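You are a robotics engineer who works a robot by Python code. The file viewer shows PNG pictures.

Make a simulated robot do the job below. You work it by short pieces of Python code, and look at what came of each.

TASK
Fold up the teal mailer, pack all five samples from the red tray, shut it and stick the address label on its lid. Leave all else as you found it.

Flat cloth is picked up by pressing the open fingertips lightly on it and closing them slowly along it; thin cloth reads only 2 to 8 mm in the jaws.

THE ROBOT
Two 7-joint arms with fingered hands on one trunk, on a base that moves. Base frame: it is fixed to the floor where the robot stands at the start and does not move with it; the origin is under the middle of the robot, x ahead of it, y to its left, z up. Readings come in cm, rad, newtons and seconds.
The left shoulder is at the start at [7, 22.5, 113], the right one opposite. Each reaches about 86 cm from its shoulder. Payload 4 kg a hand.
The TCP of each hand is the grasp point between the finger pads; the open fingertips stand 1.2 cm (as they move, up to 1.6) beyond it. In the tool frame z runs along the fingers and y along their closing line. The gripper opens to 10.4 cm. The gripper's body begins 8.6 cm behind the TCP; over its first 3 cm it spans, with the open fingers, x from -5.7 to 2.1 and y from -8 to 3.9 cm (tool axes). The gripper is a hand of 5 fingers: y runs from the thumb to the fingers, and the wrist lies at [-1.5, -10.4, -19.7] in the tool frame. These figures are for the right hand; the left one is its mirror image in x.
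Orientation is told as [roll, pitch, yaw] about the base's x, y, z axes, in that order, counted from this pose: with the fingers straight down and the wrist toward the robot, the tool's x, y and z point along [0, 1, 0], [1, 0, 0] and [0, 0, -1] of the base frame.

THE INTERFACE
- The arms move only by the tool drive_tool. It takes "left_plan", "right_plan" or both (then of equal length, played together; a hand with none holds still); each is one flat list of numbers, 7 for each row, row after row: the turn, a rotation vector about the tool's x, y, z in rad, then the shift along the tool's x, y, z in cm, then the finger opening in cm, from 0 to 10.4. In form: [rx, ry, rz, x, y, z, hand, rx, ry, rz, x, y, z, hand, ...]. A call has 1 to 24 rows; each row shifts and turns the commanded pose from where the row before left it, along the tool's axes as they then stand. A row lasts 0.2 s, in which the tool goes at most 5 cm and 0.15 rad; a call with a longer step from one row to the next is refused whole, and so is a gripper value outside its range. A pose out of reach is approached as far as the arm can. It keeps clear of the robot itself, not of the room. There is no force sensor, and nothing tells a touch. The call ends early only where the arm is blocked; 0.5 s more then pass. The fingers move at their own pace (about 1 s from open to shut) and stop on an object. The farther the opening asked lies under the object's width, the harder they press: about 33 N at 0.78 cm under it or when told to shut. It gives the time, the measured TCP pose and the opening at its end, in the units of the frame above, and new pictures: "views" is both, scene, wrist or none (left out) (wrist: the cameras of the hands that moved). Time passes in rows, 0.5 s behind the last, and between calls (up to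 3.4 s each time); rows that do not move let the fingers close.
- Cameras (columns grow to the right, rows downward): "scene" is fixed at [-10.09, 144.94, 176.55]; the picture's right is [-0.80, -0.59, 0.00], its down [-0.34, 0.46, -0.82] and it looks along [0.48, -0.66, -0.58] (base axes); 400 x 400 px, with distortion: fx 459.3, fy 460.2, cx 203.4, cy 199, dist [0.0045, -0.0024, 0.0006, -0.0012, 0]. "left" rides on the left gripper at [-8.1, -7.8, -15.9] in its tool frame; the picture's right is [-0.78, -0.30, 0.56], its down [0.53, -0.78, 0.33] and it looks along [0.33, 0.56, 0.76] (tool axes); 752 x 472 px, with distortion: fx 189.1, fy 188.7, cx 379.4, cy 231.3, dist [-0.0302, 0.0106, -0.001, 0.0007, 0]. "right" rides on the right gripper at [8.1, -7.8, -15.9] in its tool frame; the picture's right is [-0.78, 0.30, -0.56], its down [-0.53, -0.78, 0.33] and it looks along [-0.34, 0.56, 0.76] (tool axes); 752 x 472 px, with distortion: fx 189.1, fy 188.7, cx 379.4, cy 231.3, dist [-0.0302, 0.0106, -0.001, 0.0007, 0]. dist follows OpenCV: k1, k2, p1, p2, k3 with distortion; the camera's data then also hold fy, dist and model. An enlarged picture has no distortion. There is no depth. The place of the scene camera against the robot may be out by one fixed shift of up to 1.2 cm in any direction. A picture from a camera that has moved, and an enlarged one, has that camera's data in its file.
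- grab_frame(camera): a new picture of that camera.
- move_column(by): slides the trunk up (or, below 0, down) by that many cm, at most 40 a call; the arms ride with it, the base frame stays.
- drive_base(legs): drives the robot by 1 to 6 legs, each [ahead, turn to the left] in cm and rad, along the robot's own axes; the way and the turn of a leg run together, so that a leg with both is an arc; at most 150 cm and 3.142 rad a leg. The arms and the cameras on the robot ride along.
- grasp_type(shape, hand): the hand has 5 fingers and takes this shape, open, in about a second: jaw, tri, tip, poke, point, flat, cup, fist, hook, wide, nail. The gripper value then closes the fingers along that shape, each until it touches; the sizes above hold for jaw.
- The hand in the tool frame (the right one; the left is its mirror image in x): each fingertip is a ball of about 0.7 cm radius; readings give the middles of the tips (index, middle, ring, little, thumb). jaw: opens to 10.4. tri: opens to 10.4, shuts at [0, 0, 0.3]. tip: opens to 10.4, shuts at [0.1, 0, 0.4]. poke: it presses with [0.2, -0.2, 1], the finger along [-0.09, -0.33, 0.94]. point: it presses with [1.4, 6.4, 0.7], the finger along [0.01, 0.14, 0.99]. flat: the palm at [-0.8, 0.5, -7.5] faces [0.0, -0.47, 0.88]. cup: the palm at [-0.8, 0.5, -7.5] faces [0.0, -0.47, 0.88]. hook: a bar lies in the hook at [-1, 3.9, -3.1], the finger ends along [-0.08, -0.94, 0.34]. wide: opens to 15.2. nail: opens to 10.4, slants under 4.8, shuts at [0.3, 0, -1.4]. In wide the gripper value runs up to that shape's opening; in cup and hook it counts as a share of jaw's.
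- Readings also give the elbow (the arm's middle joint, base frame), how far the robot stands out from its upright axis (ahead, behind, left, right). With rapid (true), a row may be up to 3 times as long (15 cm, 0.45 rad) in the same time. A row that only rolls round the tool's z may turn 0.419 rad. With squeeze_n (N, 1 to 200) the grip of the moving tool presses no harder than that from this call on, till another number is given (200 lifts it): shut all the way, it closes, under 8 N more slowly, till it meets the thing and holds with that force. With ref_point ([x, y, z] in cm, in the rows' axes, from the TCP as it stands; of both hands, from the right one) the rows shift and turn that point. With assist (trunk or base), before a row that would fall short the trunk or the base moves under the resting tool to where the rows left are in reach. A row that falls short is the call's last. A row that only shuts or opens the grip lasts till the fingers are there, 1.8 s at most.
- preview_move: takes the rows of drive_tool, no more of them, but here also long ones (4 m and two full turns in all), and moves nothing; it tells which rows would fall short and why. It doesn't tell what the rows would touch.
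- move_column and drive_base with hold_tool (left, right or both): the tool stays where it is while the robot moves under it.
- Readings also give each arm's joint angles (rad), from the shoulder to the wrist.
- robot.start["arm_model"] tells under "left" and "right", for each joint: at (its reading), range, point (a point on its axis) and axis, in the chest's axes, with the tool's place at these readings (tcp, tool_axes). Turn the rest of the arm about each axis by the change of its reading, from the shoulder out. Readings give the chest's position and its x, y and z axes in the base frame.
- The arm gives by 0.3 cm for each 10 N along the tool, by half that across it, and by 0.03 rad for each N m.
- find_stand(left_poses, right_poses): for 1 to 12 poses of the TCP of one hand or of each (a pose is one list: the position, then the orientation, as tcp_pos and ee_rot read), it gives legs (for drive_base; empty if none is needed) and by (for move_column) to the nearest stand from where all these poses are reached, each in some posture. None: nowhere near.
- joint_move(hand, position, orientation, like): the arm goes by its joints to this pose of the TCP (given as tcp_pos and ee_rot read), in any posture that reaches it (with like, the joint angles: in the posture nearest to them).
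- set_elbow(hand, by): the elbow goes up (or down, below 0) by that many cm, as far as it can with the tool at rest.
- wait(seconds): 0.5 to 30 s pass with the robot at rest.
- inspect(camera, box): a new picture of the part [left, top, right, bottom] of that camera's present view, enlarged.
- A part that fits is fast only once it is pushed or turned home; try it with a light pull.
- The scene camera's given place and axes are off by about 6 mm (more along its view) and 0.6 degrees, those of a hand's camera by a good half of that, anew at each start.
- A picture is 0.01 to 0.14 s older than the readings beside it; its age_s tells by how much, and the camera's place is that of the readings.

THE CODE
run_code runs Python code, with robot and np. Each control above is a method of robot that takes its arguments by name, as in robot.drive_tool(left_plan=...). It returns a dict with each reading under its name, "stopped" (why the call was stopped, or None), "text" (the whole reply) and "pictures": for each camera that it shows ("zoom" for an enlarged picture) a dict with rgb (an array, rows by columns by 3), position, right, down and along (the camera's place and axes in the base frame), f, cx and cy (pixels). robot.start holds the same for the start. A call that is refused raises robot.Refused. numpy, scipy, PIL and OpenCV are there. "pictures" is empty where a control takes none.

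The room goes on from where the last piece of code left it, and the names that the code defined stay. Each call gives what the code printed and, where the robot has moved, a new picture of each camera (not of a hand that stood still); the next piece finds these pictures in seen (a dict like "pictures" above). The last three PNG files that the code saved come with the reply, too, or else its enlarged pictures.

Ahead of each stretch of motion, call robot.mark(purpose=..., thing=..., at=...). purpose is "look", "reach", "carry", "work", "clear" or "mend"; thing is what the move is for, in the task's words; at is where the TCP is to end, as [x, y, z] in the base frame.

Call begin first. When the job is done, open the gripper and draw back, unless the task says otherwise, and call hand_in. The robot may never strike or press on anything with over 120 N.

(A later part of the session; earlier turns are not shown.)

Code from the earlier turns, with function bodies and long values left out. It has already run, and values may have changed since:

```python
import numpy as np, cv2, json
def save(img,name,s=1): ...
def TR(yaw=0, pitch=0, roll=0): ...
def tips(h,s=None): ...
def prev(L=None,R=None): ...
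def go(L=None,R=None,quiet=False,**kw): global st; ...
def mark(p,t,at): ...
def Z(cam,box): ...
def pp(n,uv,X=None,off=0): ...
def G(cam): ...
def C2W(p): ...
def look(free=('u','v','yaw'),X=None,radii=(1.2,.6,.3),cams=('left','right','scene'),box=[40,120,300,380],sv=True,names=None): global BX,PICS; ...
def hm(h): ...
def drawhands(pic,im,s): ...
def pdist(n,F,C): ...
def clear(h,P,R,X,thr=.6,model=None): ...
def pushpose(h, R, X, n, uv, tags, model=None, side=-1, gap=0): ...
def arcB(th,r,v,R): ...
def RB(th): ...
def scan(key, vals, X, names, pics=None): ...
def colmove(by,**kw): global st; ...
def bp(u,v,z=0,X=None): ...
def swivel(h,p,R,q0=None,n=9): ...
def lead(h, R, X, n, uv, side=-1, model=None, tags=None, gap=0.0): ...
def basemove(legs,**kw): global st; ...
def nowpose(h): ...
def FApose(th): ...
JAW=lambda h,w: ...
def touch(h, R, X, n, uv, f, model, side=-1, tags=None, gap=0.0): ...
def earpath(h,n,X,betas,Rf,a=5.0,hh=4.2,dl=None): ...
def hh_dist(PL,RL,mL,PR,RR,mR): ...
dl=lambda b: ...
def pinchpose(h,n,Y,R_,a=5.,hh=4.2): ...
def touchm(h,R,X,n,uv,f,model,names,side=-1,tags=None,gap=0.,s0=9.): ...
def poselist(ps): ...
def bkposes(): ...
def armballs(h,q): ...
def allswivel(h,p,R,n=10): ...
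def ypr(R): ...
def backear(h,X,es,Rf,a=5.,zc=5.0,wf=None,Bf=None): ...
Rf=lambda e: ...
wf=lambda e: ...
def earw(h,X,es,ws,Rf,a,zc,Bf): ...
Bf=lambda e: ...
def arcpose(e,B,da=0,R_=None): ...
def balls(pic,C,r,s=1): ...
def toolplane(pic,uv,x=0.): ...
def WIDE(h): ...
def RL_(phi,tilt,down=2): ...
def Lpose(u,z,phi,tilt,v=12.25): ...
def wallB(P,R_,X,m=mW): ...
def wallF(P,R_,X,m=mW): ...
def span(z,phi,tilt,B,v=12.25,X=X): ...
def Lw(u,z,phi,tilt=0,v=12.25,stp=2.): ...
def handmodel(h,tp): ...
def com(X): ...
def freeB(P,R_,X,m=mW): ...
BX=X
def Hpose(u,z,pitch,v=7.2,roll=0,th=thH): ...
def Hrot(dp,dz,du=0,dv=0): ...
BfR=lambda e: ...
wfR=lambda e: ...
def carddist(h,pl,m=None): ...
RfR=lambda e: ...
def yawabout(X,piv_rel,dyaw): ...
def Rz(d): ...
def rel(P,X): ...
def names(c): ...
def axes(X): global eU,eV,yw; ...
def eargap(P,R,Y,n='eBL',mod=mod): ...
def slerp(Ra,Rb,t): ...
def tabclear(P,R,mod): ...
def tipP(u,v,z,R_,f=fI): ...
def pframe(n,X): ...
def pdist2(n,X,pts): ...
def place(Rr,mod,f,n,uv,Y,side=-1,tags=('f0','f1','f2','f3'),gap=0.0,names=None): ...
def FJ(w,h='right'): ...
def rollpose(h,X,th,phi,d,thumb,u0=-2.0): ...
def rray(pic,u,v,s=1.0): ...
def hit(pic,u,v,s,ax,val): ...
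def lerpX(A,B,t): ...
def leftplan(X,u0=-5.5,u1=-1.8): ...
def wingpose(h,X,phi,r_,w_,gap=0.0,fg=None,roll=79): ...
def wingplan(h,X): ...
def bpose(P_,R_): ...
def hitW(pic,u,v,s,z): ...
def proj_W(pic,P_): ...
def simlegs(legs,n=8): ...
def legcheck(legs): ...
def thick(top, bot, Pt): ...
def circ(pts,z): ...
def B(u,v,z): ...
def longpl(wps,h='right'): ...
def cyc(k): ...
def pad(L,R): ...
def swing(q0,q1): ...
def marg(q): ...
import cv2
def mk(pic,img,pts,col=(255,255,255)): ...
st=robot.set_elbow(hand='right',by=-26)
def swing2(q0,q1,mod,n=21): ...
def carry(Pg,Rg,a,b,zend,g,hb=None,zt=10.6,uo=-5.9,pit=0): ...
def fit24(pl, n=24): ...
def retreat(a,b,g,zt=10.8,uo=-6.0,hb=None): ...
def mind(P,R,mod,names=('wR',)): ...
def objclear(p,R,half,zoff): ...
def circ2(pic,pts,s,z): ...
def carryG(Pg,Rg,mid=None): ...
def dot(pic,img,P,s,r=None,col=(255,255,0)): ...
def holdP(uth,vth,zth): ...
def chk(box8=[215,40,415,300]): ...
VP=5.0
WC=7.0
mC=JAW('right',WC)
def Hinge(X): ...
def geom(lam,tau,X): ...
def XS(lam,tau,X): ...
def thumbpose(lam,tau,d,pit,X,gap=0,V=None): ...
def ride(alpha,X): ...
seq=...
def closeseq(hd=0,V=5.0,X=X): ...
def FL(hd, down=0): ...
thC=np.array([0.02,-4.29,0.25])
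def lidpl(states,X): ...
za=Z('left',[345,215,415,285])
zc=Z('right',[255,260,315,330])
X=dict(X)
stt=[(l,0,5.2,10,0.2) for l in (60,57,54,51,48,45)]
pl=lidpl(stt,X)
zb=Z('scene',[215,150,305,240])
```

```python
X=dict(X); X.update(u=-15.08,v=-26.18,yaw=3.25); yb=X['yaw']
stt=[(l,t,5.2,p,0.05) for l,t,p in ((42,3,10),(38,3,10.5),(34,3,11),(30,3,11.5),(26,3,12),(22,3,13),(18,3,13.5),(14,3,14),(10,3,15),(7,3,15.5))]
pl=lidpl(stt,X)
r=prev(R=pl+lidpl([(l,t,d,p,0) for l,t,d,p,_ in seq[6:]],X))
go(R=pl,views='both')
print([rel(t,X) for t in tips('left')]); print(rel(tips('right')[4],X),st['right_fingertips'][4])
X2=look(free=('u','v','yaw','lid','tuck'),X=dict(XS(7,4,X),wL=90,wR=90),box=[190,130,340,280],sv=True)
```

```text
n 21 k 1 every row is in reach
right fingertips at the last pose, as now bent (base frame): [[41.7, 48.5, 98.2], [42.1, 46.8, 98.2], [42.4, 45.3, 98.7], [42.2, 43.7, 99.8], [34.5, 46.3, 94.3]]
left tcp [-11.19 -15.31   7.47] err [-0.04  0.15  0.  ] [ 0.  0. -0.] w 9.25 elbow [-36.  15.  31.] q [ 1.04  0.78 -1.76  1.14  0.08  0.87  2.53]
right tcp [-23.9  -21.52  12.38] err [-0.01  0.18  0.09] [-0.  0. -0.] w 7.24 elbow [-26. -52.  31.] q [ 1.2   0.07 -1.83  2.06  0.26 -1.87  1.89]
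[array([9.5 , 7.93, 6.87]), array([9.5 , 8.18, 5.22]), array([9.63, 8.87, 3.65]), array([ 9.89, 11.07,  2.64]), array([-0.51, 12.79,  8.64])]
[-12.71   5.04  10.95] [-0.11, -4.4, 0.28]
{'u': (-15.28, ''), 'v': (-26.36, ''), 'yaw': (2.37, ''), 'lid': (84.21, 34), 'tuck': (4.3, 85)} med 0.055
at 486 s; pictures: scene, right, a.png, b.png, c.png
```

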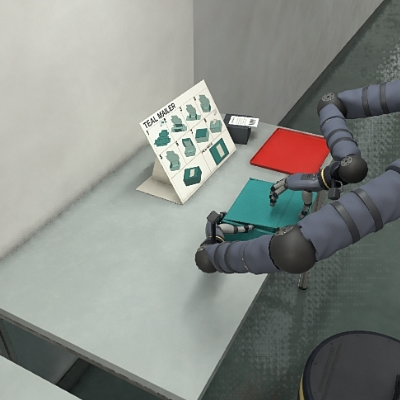

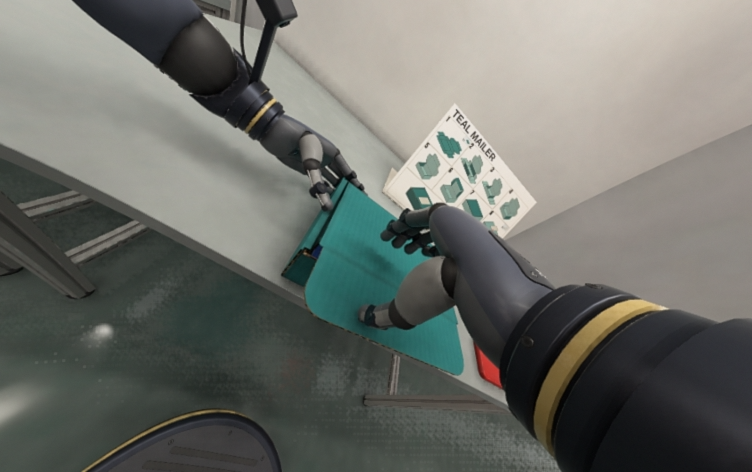

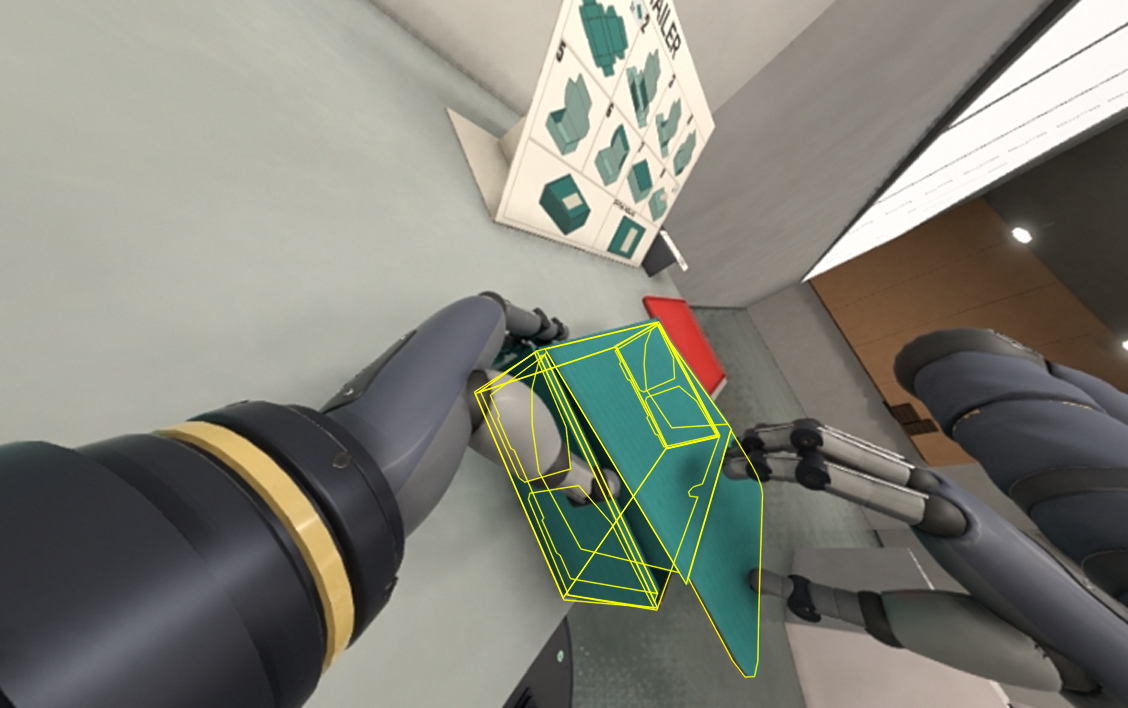

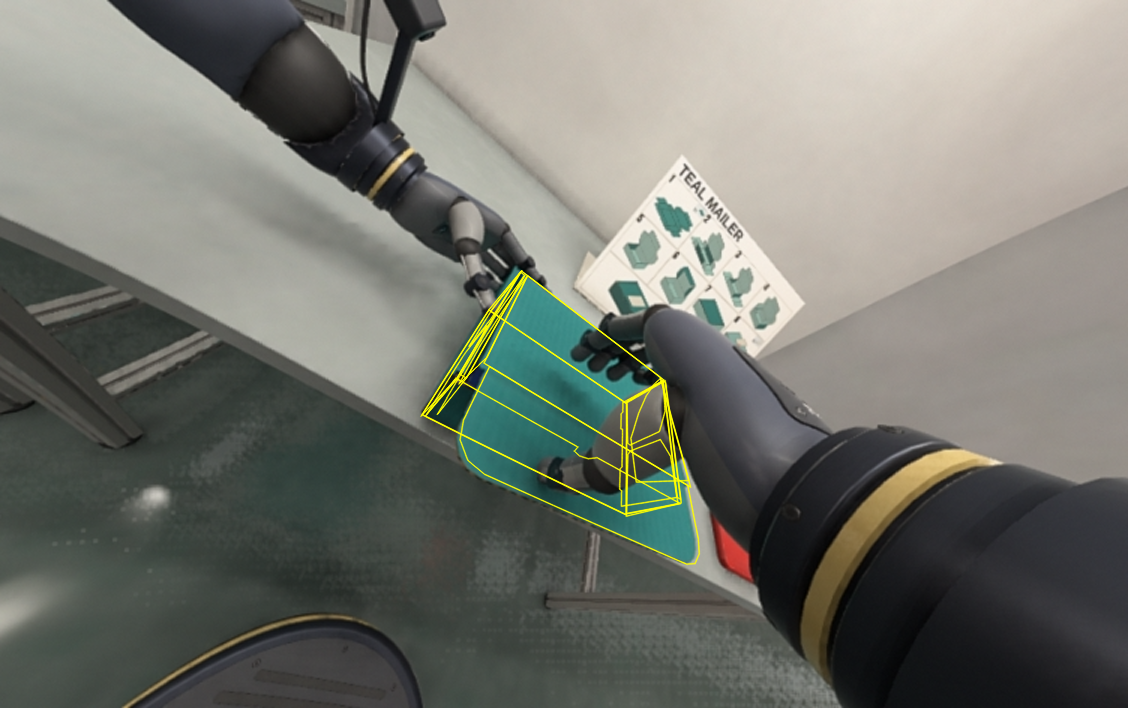

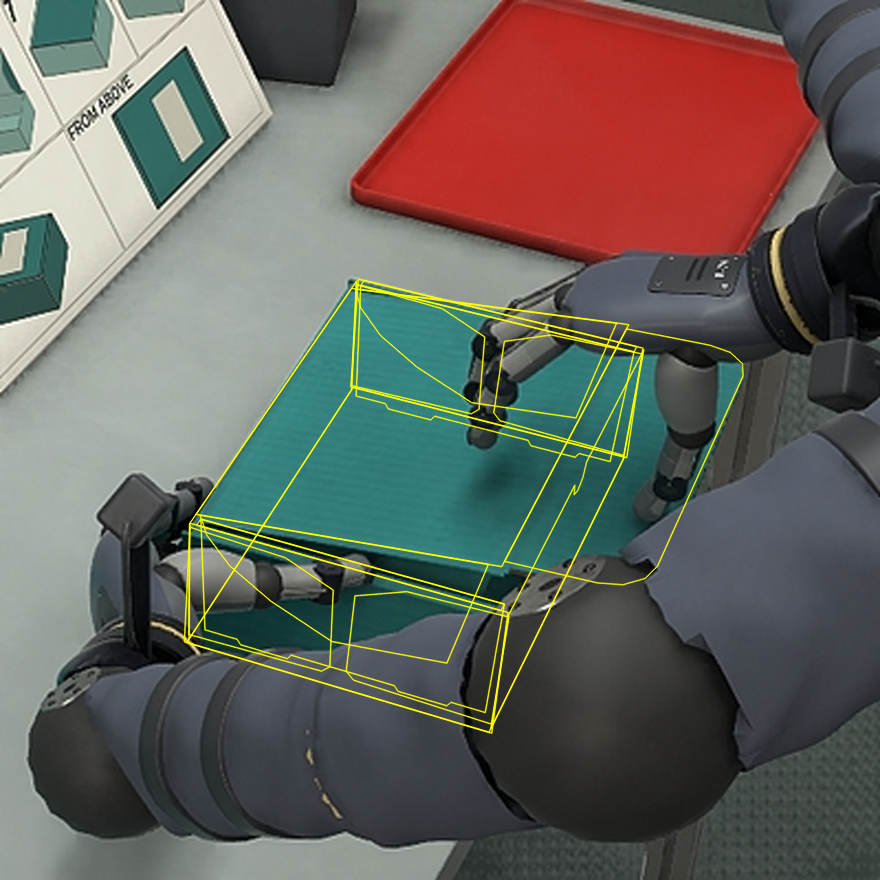

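```python
def ridest(a,d,pit): 
    l=ride(a,X)[0]; return (l,l+a,d,pit,0)
stt=[(4,3,5.2,16,0),(1.5,3,5.2,16,0),ridest(5,5.15,17),ridest(11,5.1,18.5),ridest(17,5.1,20),ridest(23,5.1,22),ridest(29,5.1,24),ridest(35,5.1,26),ridest(41,5.1,28.5)]
pl=lidpl(stt,X)
for (l,t,d,p_,_),(p,R,g_) in zip(stt,pl): print(round(l,1),round(t,1),rel(p+R@thC,X),clear('right',p,R,XS(l,t,X),1.3,mC))
mark('work','teal mailer tuck flap',thumbpose(20,103,4.8,28,X)[0])
go(R=pl,views='both')
print([rel(t,X) for t in tips('left')]); print(rel(tips('right')[4],X),st['right_fingertips'][4])
gl=G('left'); 
def sideview(name='sv.png',lam=None,tau=None):
    z=Z('left',[340,190,580,472]); img=cv2.resize(z['rgb'],None,fx=2,fy=2,interpolation=cv2.INTER_CUBIC)
    if lam is not None:
        Y=XS(lam,tau,X)
        for n,uvs in (('tuck',[(31.5,10.97),(36.05,10.97),(38.33,8.69),(38.33,-8.69),(31.5,-10.97)]),('lid',[(15.61,11.42),(31.5,11.42),(31.5,-11.42),(15.61,-11.42)]),('F',[(-15.61,12.35),(-15.61,0)]),('oL',[(-8.24,12.54),(8.24,20.11),(-8.24,20.11)])):
            dot(z,img,[pp(n,uv,Y) for uv in uvs],2,None,(255,255,0))
    dot(z,img,tips('right')[4],2,0.72,(255,0,0))
    save(img,name); return z
zsv=sideview(lam=stt[-1][0],tau=stt[-1][1])
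```

```text
4 3 [-12.75   5.     9.75] tuck:thv-0.2
1.5 3 [-12.82   5.     8.83] tuck:thv-0.2
0.8 5.8 [-12.81   5.     8.32] tuck:thv-0.2
1.2 12.2 [-12.77   5.     7.88] tuck:thv-0.2
1.5 18.5 [-12.73   5.     7.44] lid:f0v1.2 tuck:thv-0.2
1.9 24.9 [-12.63   5.     7.02] lid:f0v0.9 tuck:thv-0.2
2.3 31.3 [-12.47   5.     6.61] lid:f0v0.7 tuck:thv-0.2
2.8 37.8 [-12.26   5.     6.26] lid:f0v0.5 tuck:thv-0.2
3.4 44.4 [-11.99   5.     5.95] lid:f0v0.4 tuck:thv-0.2
left tcp [-11.35 -15.41   7.41] err [-0.2   0.04 -0.06] [ 0.  0. -0.] w 9.21 elbow [-36.  15.  31.] q [ 1.04  0.78 -1.76  1.13  0.08  0.87  2.53]
right tcp [-23.87 -21.57   8.44] err [-0.18  0.11  0.22] [-0.    0.01  0.  ] w 6.99 elbow [-28. -51.  29.] q [ 1.11  0.02 -2.04  1.97 -0.06 -1.92  2.  ]
[array([9.33, 7.83, 6.81]), array([9.32, 8.09, 5.16]), array([9.46, 8.78, 3.59]), array([ 9.72, 10.98,  2.58]), array([-0.67, 12.75,  8.52])]
[-12.21   5.04   6.22] [-0.04, -4.3, 0.23]
at 488 s; pictures: scene, right, sv.png
```

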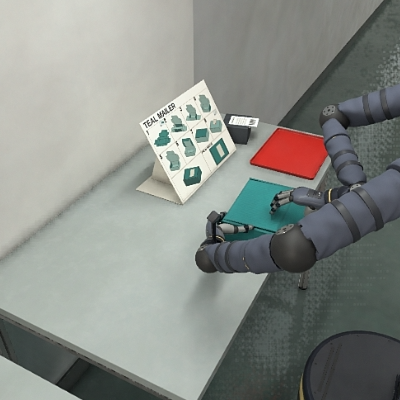

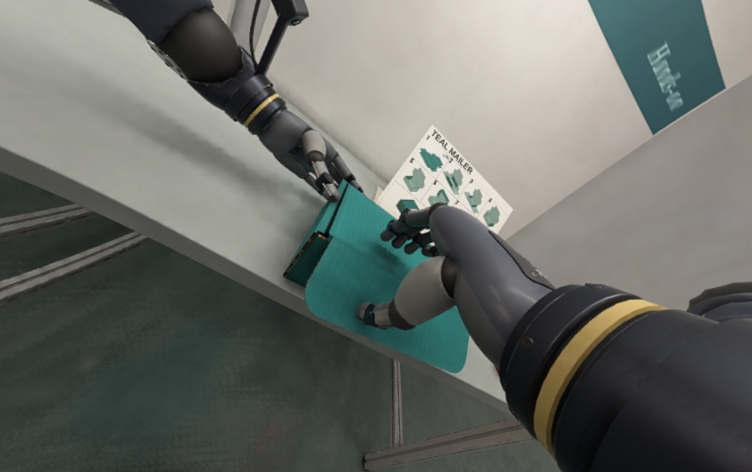

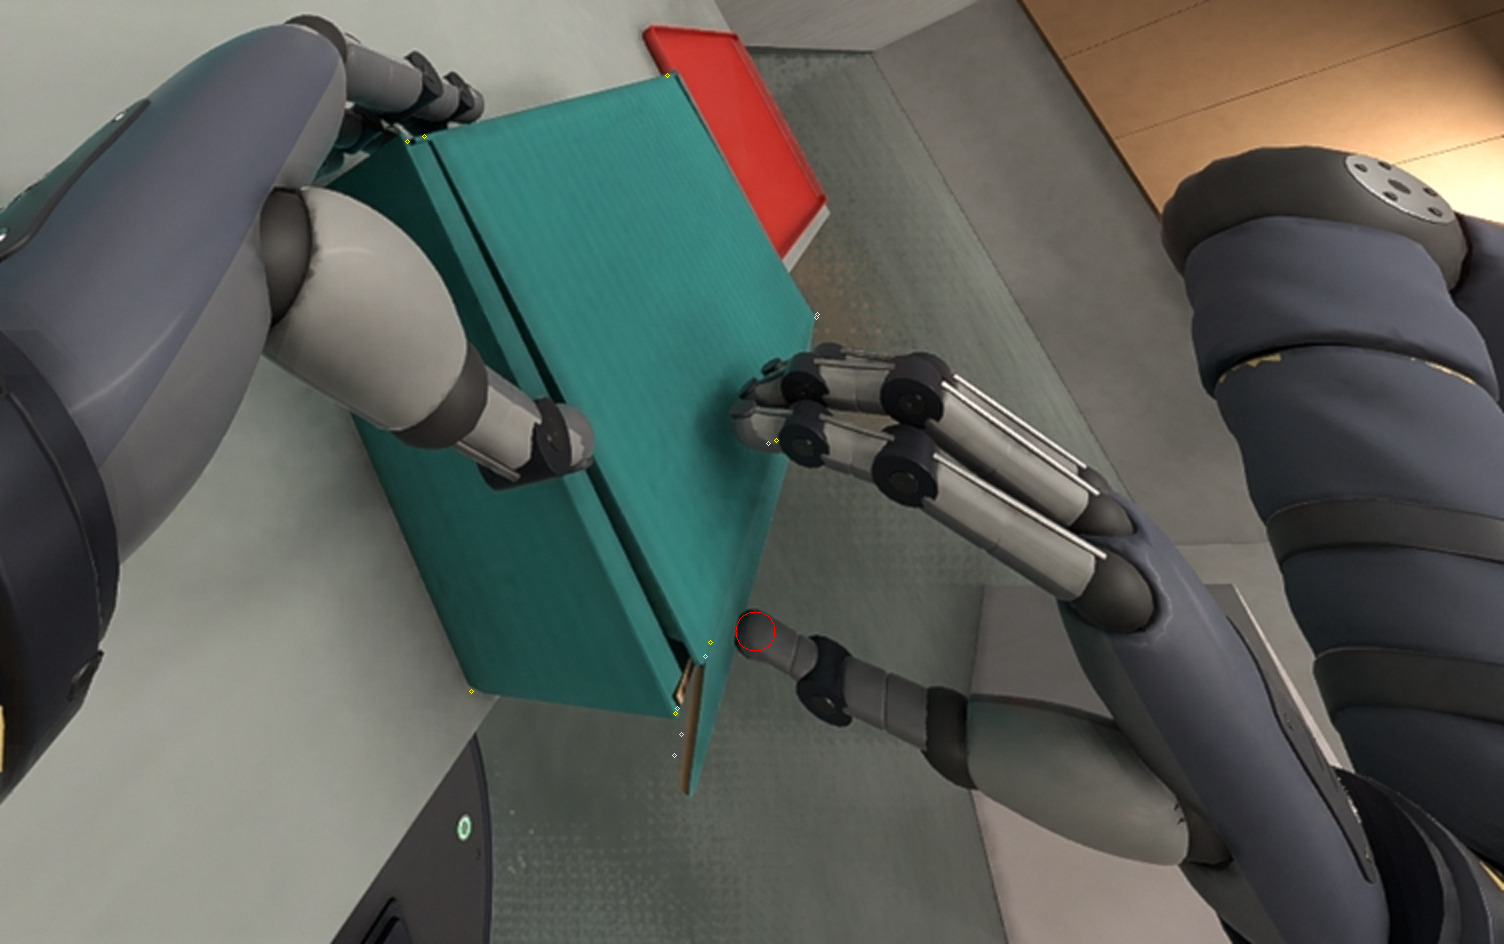

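```python
X2=look(free=('u','v','yaw','lid','tuck','B','F'),X=dict(XS(2.6,40,X),wL=90,wR=90),box=[190,130,340,280],sv=False)
zr_=Z('right',[270,160,490,390]); img=cv2.resize(zr_['rgb'],None,fx=2,fy=2,interpolation=cv2.INTER_CUBIC)
def dots(z,img,Y):
    for n,uvs in (('tuck',[(31.5,10.97),(36.05,10.97),(38.33,8.69),(38.33,0),(38.33,-8.69),(36.05,-10.97),(31.5,-10.97)]),('lid',[(15.61,11.42),(31.5,11.42),(31.5,-11.42),(15.61,-11.42)]),('F',[(-15.61,12.35)]),('oL',[(-8.24,12.54),(8.24,20.11),(-8.24,20.11)])):
        dot(z,img,[pp(n,uv,Y) for uv in uvs],2,None,(255,255,0))
dots(zr_,img,BX); dot(zr_,img,tips('right')[4],2,0.72,(255,0,0)); save(img,'zr.png')
img=cv2.resize(zsv['rgb'],None,fx=2,fy=2,interpolation=cv2.INTER_CUBIC); dots(zsv,img,BX); save(img,'sv.png')
print(180-BX['B']-BX['lid'])
```

```text
{'u': (-15.24, ''), 'v': (-26.22, ''), 'yaw': (3.15, ''), 'lid': (91.02, 63), 'tuck': (31.37, 65), 'B': (88.25, 59), 'F': (92.58, 40)} med 0.061
0.7390931279343391
at 492 s; pictures: zr.png, sv.png
```

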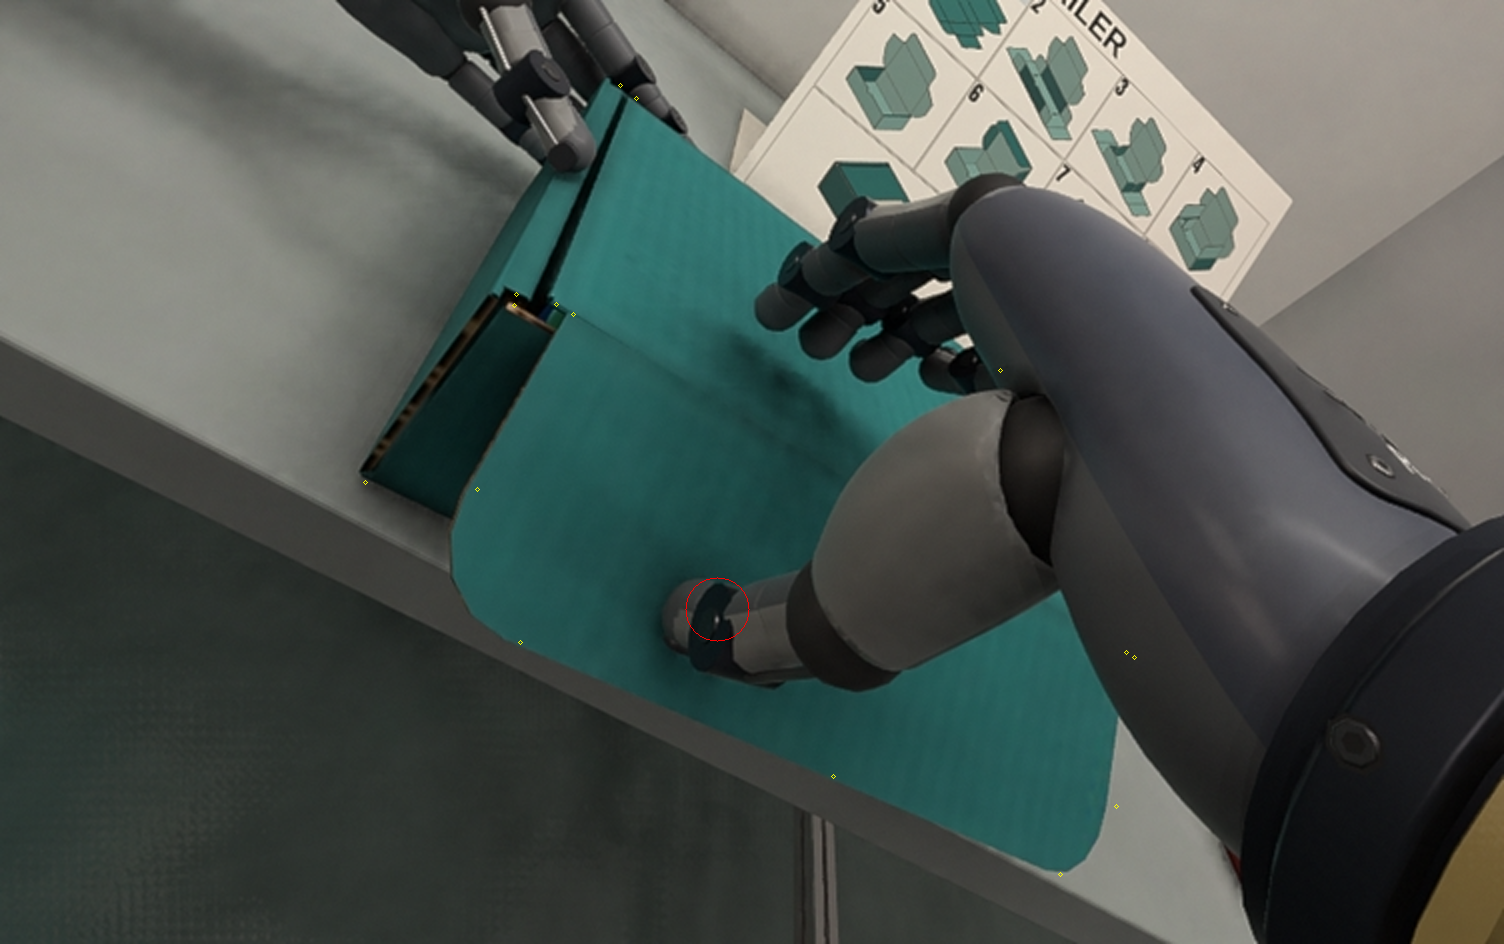

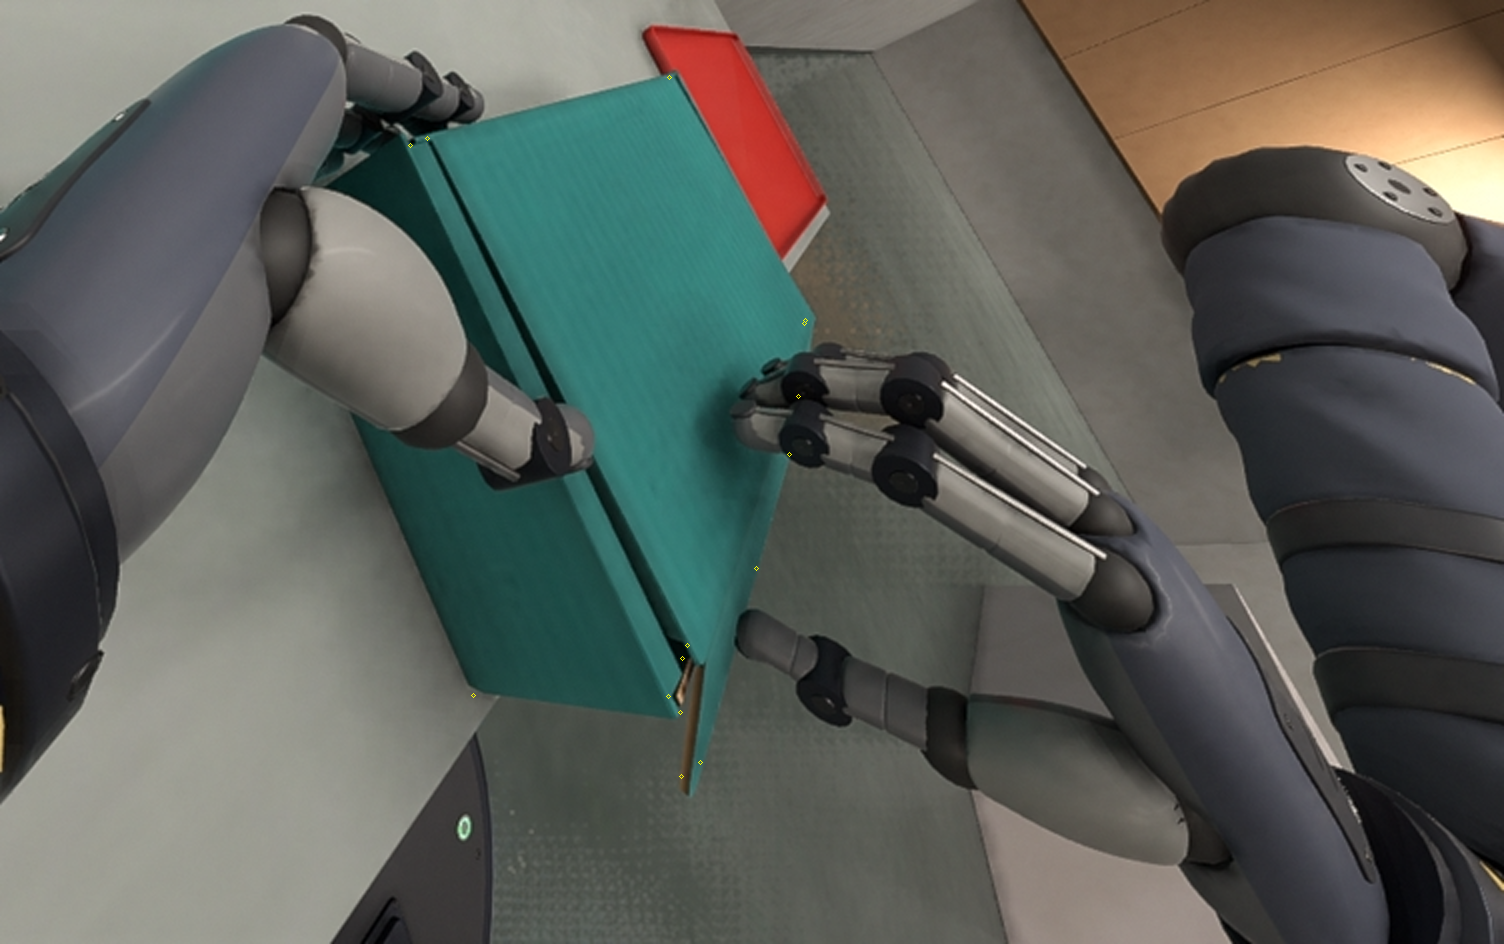

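```python
X=dict(X); X.update(u=-15.18,v=-26.2,yaw=3.15,F=90,B=88.6); yb=X['yaw']
stt=[(3.2,46,4.95,30,0),(3.9,52,4.95,32,0),(5,58,4.95,34,0),(7,64,4.95,34.5,0),(10,69,4.95,34.5,0),(13,73,4.95,34.5,0)]
pl=lidpl(stt,X)
for (l,t,d,p_,_),(p,R,g_) in zip(stt,pl): print(round(l,1),round(t,1),rel(p+R@thC,X),clear('right',p,R,XS(l,t,X),1.3,mC))
r=prev(R=pl+lidpl([(18,80,4.9,33,0),(23,88,4.9,32,0),(27,96,4.9,31,0),(29,103,4.9,30,0),(28.5,107,4.9,30,0),(21,105,4.9,30,0)],X))
if 'every row' in r['text']:
    go(R=pl,views='both')
    print([rel(t,X) for t in tips('left')]); print(rel(tips('right')[4],X),st['right_fingertips'][4])
    zsv=sideview(lam=stt[-1][0],tau=stt[-1][1])
```

```text
3.2 46 [-11.8    5.     5.85] lid:f0v0.5 tuck:thv-0.2
3.9 52 [-11.51   5.     5.67] lid:f0v0.5 tuck:thv-0.2
5 58 [-11.21   5.     5.64] lid:f1v0.5 tuck:thv-0.2
7 64 [-10.9    5.     5.95] lid:f1v0.4 tuck:thv-0.2
10 69 [-10.65   5.     6.65] lid:f1v0.5 tuck:thv-0.2
13 73 [-10.42   5.     7.41] lid:f1v0.7 tuck:thv-0.2
n 12 k 1 every row is in reach
right fingertips at the last pose, as now bent (base frame): [[41.7, 48.5, 98.6], [42.1, 46.8, 98.6], [42.3, 45.2, 99.0], [42.1, 43.6, 100.2], [34.6, 46.3, 94.5]]
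left tcp [-11.3  -15.4    7.41] err [-0.15  0.05 -0.06] [ 0.  0. -0.] w 9.21 elbow [-36.  15.  31.] q [ 1.04  0.78 -1.76  1.14  0.08  0.87  2.53]
right tcp [-22.61 -21.58  10.31] err [-0.14  0.03  0.26] [-0.    0.01  0.  ] w 7.17 elbow [-29. -52.  26.] q [ 1.01  0.06 -1.96  1.96 -0.27 -1.94  1.84]
[array([9.57, 7.8 , 6.79]), array([9.57, 8.  , 5.13]), array([9.6 , 8.82, 3.59]), array([ 9.85, 11.02,  2.58]), array([-0.44, 12.65,  8.58])]
[-10.45   5.03   7.7 ] [0.03, -4.19, 0.31]
at 496 s; pictures: scene, right, sv.png
```

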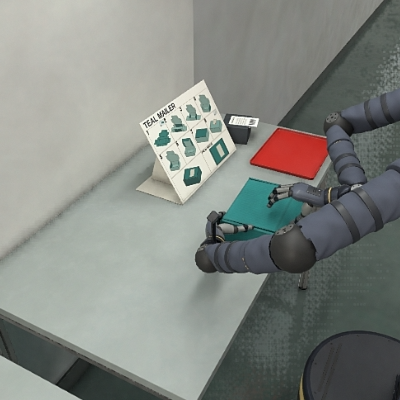

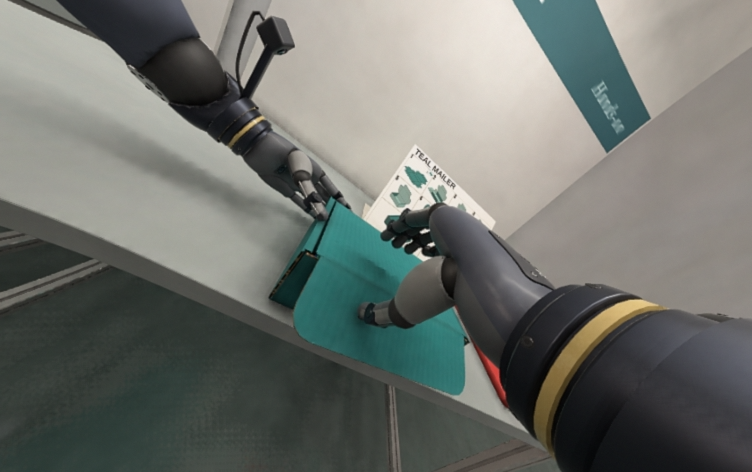

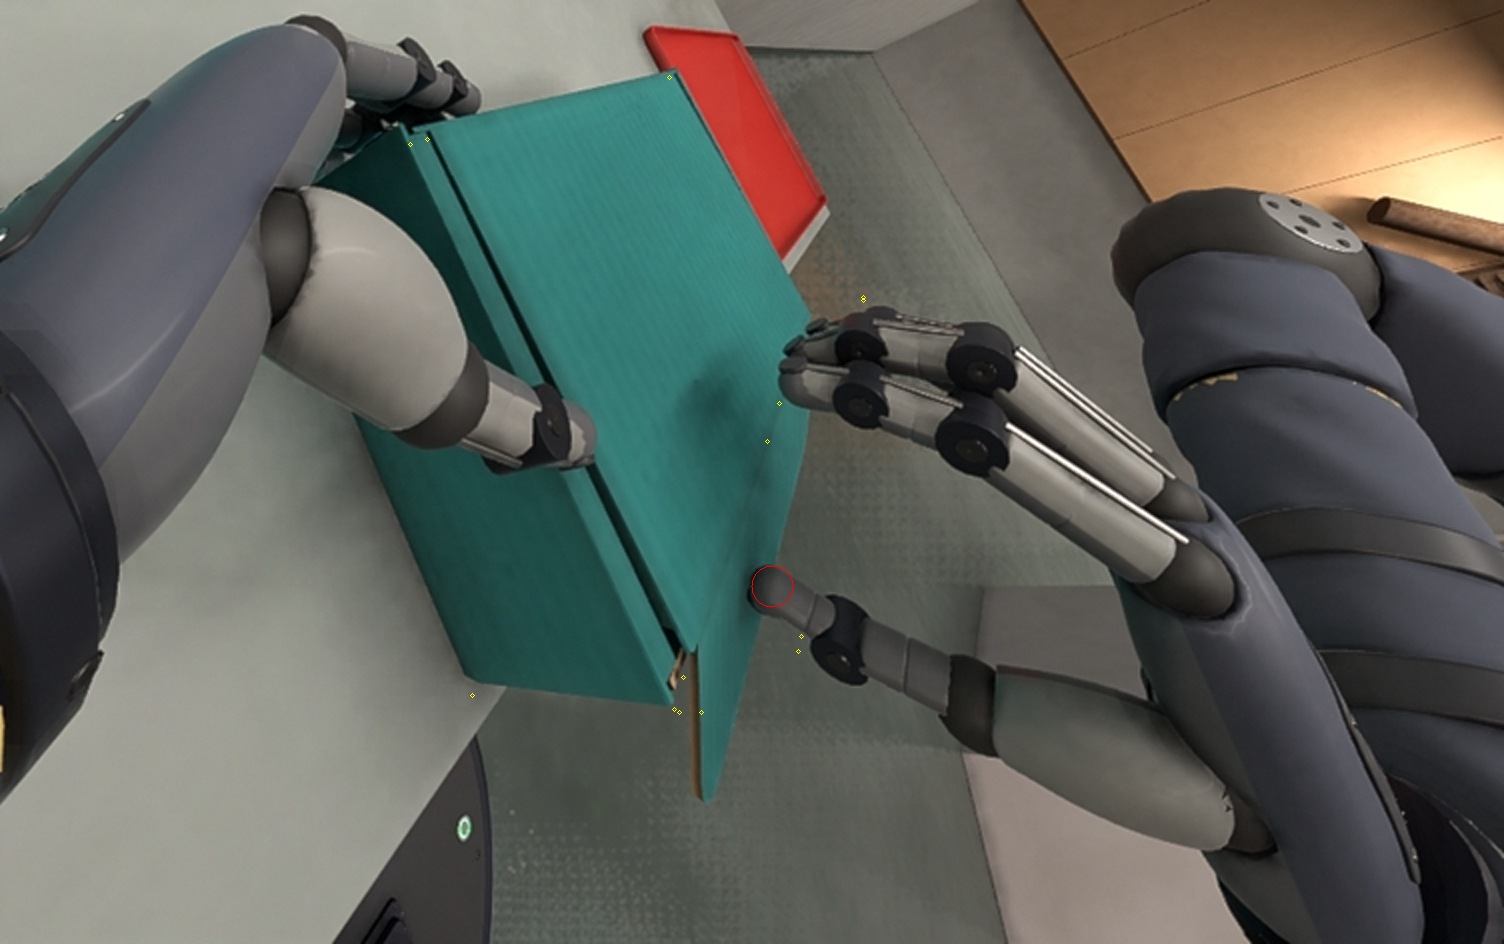

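```python
X2=look(free=('u','v','yaw','lid','tuck','F'),X=dict(XS(2.0,30,dict(X,u=-14.9)),wL=90,wR=90,F=92),box=[190,130,340,280],sv=False)
print(180-BX['B']-BX['lid'])
zr_=Z('right',[255,180,495,410]); img=cv2.resize(zr_['rgb'],None,fx=2,fy=2,interpolation=cv2.INTER_CUBIC)
dots(zr_,img,BX); dot(zr_,img,tips('right'),2,0.72,(255,0,0)); save(img,'zr.png')
img=cv2.resize(zsv['rgb'],None,fx=2,fy=2,interpolation=cv2.INTER_CUBIC); dots(zsv,img,BX); save(img,'sv.png')
print(st['right_fingertips'], JAW('right',10.4)[0][44:56], mC[0][44:56])
```

```text
{'u': (-14.9, ''), 'v': (-26.21, ''), 'yaw': (2.68, ''), 'lid': (90.64, 76), 'tuck': (24.45, 84), 'F': (93.71, 56)} med 0.053
0.7635311683511219
[[0.55, 4.17, 0.35], [-1.14, 4.15, 0.38], [-2.67, 4.29, -0.01], [-4.22, 4.43, -1.26], [0.03, -4.19, 0.31]] [[ 0.7  -3.2  -9.5 ]
 [ 0.62 -3.5  -8.43]
 [ 0.55 -3.81 -7.36]
 [ 0.47 -4.11 -6.28]
 [ 0.39 -4.42 -5.21]
 [ 0.33 -4.65 -4.41]
 [ 0.28 -4.88 -3.6 ]
 [ 0.22 -5.1  -2.8 ]
 [ 0.16 -5.33 -1.99]
 [ 0.1  -5.57 -1.17]
 [ 0.04 -5.8  -0.34]
 [-0.02 -6.04  0.49]] [[ 0.7  -3.2  -9.5 ]
 [ 0.62 -3.32 -8.43]
 [ 0.55 -3.44 -7.36]
 [ 0.47 -3.55 -6.28]
 [ 0.39 -3.67 -5.21]
 [ 0.33 -3.76 -4.41]
 [ 0.28 -3.85 -3.6 ]
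 [ 0.22 -3.94 -2.8 ]
 [ 0.16 -4.02 -1.99]
 [ 0.1  -4.12 -1.16]
 [ 0.04 -4.21 -0.33]
 [-0.02 -4.3   0.5 ]]
at 500 s; pictures: zr.png, sv.png
```

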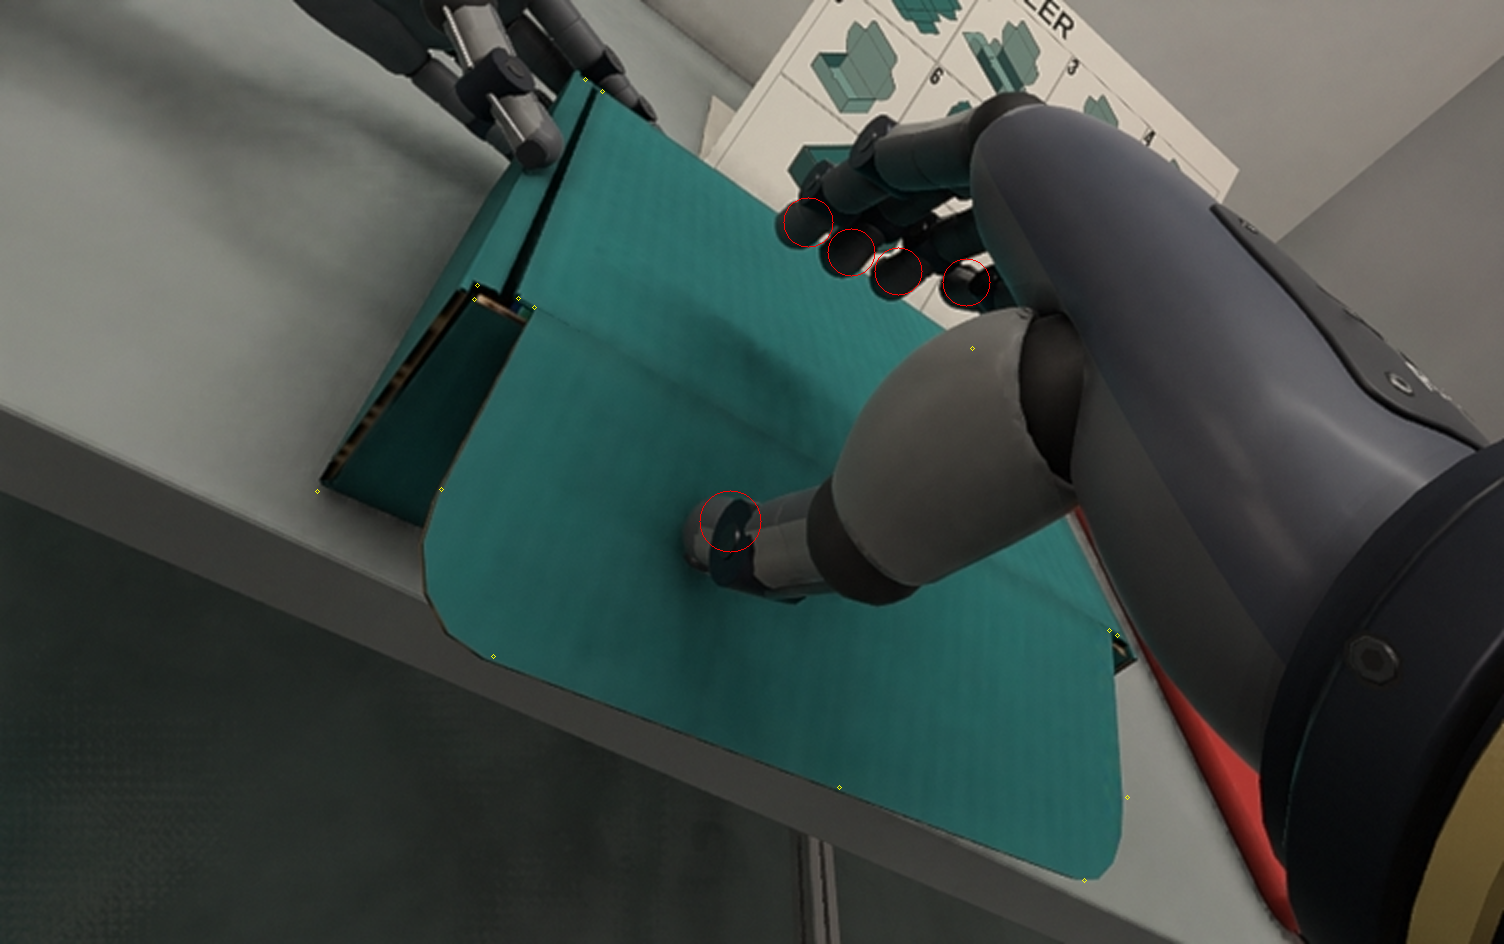

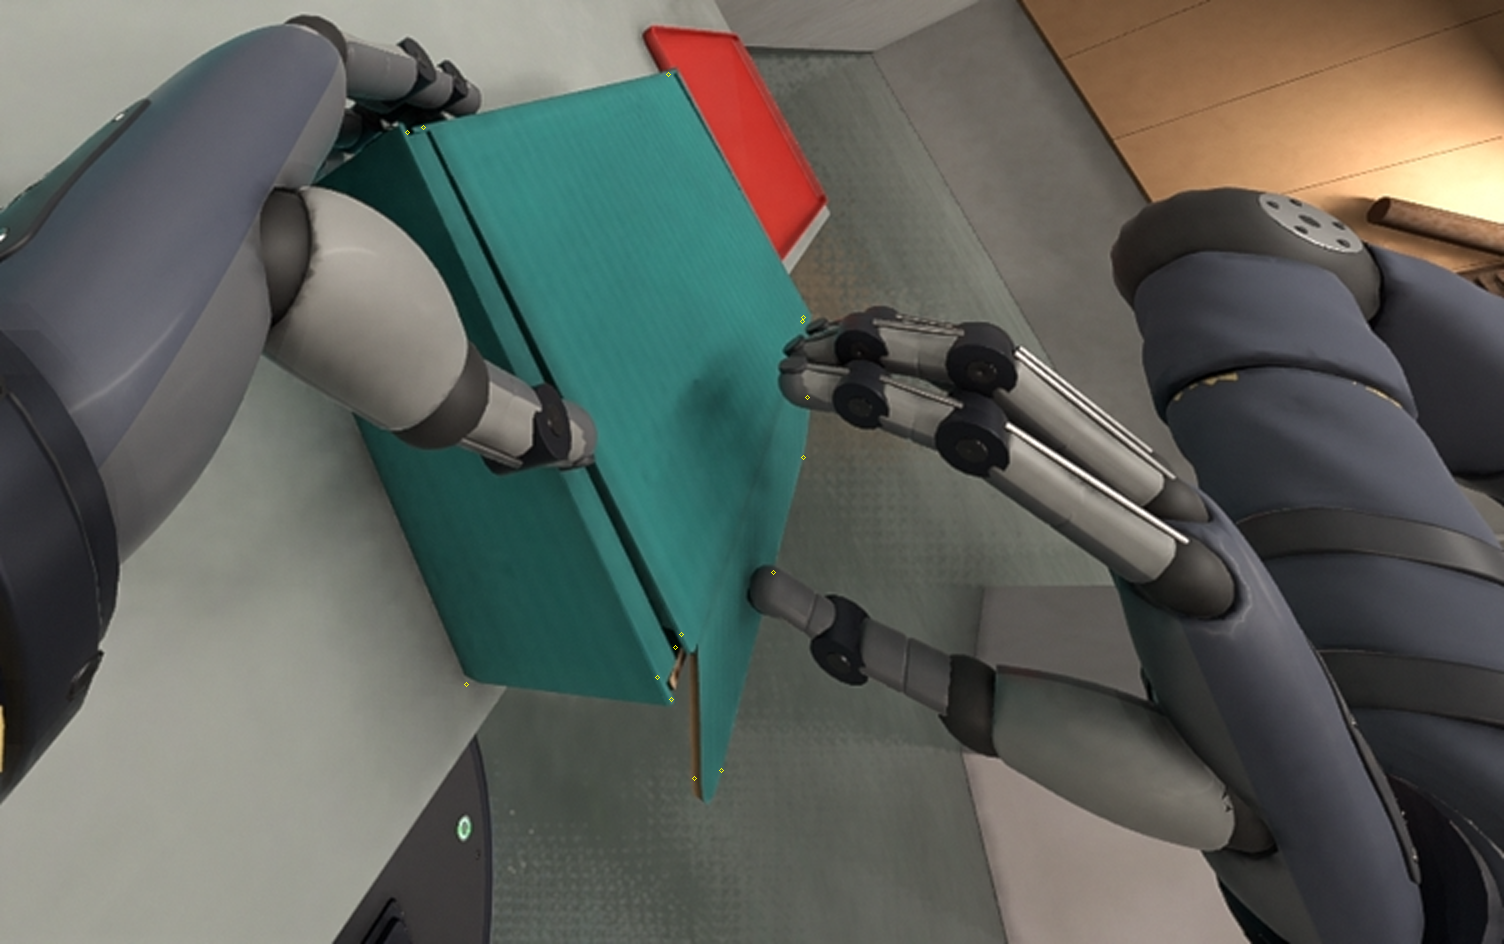

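```python
X=dict(X); X.update(u=-14.9,v=-26.2,yaw=2.9,F=92,B=88.6); yb=X['yaw']
def thW(w): return np.array([0.0,np.interp(w,[7,10.4],[-4.27,-6.0]),np.interp(w,[7,10.4],[0.27,0.22])])
def tpose(c,pit,w,V=None):
    R=TR(yb,pit); return (np.array(bp(c[0],VP if V is None else V,c[1],X),float)-R@thW(w),R,w)
def facec(lam,al,d,gap=0):
    H,C,d2,n2=geom(lam,lam+al,X); return C+d*d2+n2*(0.86+gap)
print(rel(tips('right')[4],X),facec(1.5,24,3.0))
pl=[]
for al,d,pit,w,V in ((26,3.6,33.5,7.7,4.8),(30,4.3,32.5,8.4,4.5),(34,4.9,31.5,9.1,4.2),(38,5.4,30.5,9.8,3.9),(42,5.8,29.5,10.4,3.6),(45,6.1,29,10.4,3.5)):
    lam=ride(al,X)[0]; c=facec(lam,al,d); p=tpose(c,pit,w,V); pl.append(p)
    print(round(lam,1),c,clear('right',p[0],p[1],XS(lam,lam+al,X),1.6,JAW('right',w)))
VP=3.5
fut=[tpose(c,pit,10.4) for c,pit in (((-12.9,3.8),29),((-11,5.5),27),((-9.3,8),22),((-7.8,9.3),18),((-7.8,8.7),10))]
r=prev(R=pl+fut)
if 'every row' in r['text']:
    mark('mend','teal mailer tuck flap',fut[-1][0])
    go(R=pl,views='both')
    print([rel(t,X) for t in tips('left')]); print([rel(t,X) for t in tips('right')],st['right_fingertips'][4])
    zsv=sideview(lam=lam,tau=lam+45)
    zr_=Z('right',[270,220,450,400]); img=cv2.resize(zr_['rgb'],None,fx=2,fy=2,interpolation=cv2.INTER_CUBIC)
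    dots(zr_,img,XS(lam,lam+45,X)); dot(zr_,img,tips('right'),2,0.72,(255,0,0)); save(img,'zr.png')
```

```text
[-10.76   5.     7.7 ] [-10.69   7.68]
1.2 [-11.21   7.24] tuck:thv-0.2
1.4 [-11.75   6.68] tuck:thv-0.2
1.6 [-12.14   6.1 ] tuck:thv-0.2
1.8 [-12.38   5.53] tuck:thv-0.2
2.0 [-12.48   4.99] tuck:thv-0.2
2.2 [-12.51   4.59] lid:f1v1.1 tuck:thv-0.2
n 11 k 1 every row is in reach
right fingertips at the last pose, as now bent (base frame): [[45.0, 47.7, 96.2], [45.4, 46.0, 96.2], [45.7, 44.4, 96.6], [45.9, 42.9, 97.9], [36.9, 45.3, 94.7]]
left tcp [-11.32 -15.4    7.4 ] err [-0.17  0.06 -0.07] [0. 0. 0.] w 9.04 elbow [-36.  15.  31.] q [ 1.04  0.78 -1.76  1.14  0.08  0.87  2.53]
right tcp [-22.72 -22.94   7.81] err [-0.28  0.13  0.12] [ 0.    0.01 -0.  ] w 9.61 elbow [-33. -55.  22.] q [ 0.83  0.17 -1.8   1.96 -0.36 -1.82  1.69]
[array([9.24, 7.87, 6.78]), array([9.24, 8.07, 5.12]), array([9.26, 8.89, 3.58]), array([ 9.51, 11.1 ,  2.57]), array([-0.89, 12.75,  8.45])]
[array([-2.44,  4.22, 10.31]), array([-2.3 ,  2.54, 10.27]), array([-2.44,  1.02, 10.6 ]), array([-3.53, -0.66, 12.18]), array([-13.12,   3.76,   4.78])] [0.09, -6.26, 0.05]
at 504 s; pictures: scene, right, sv.png, zr.png
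```

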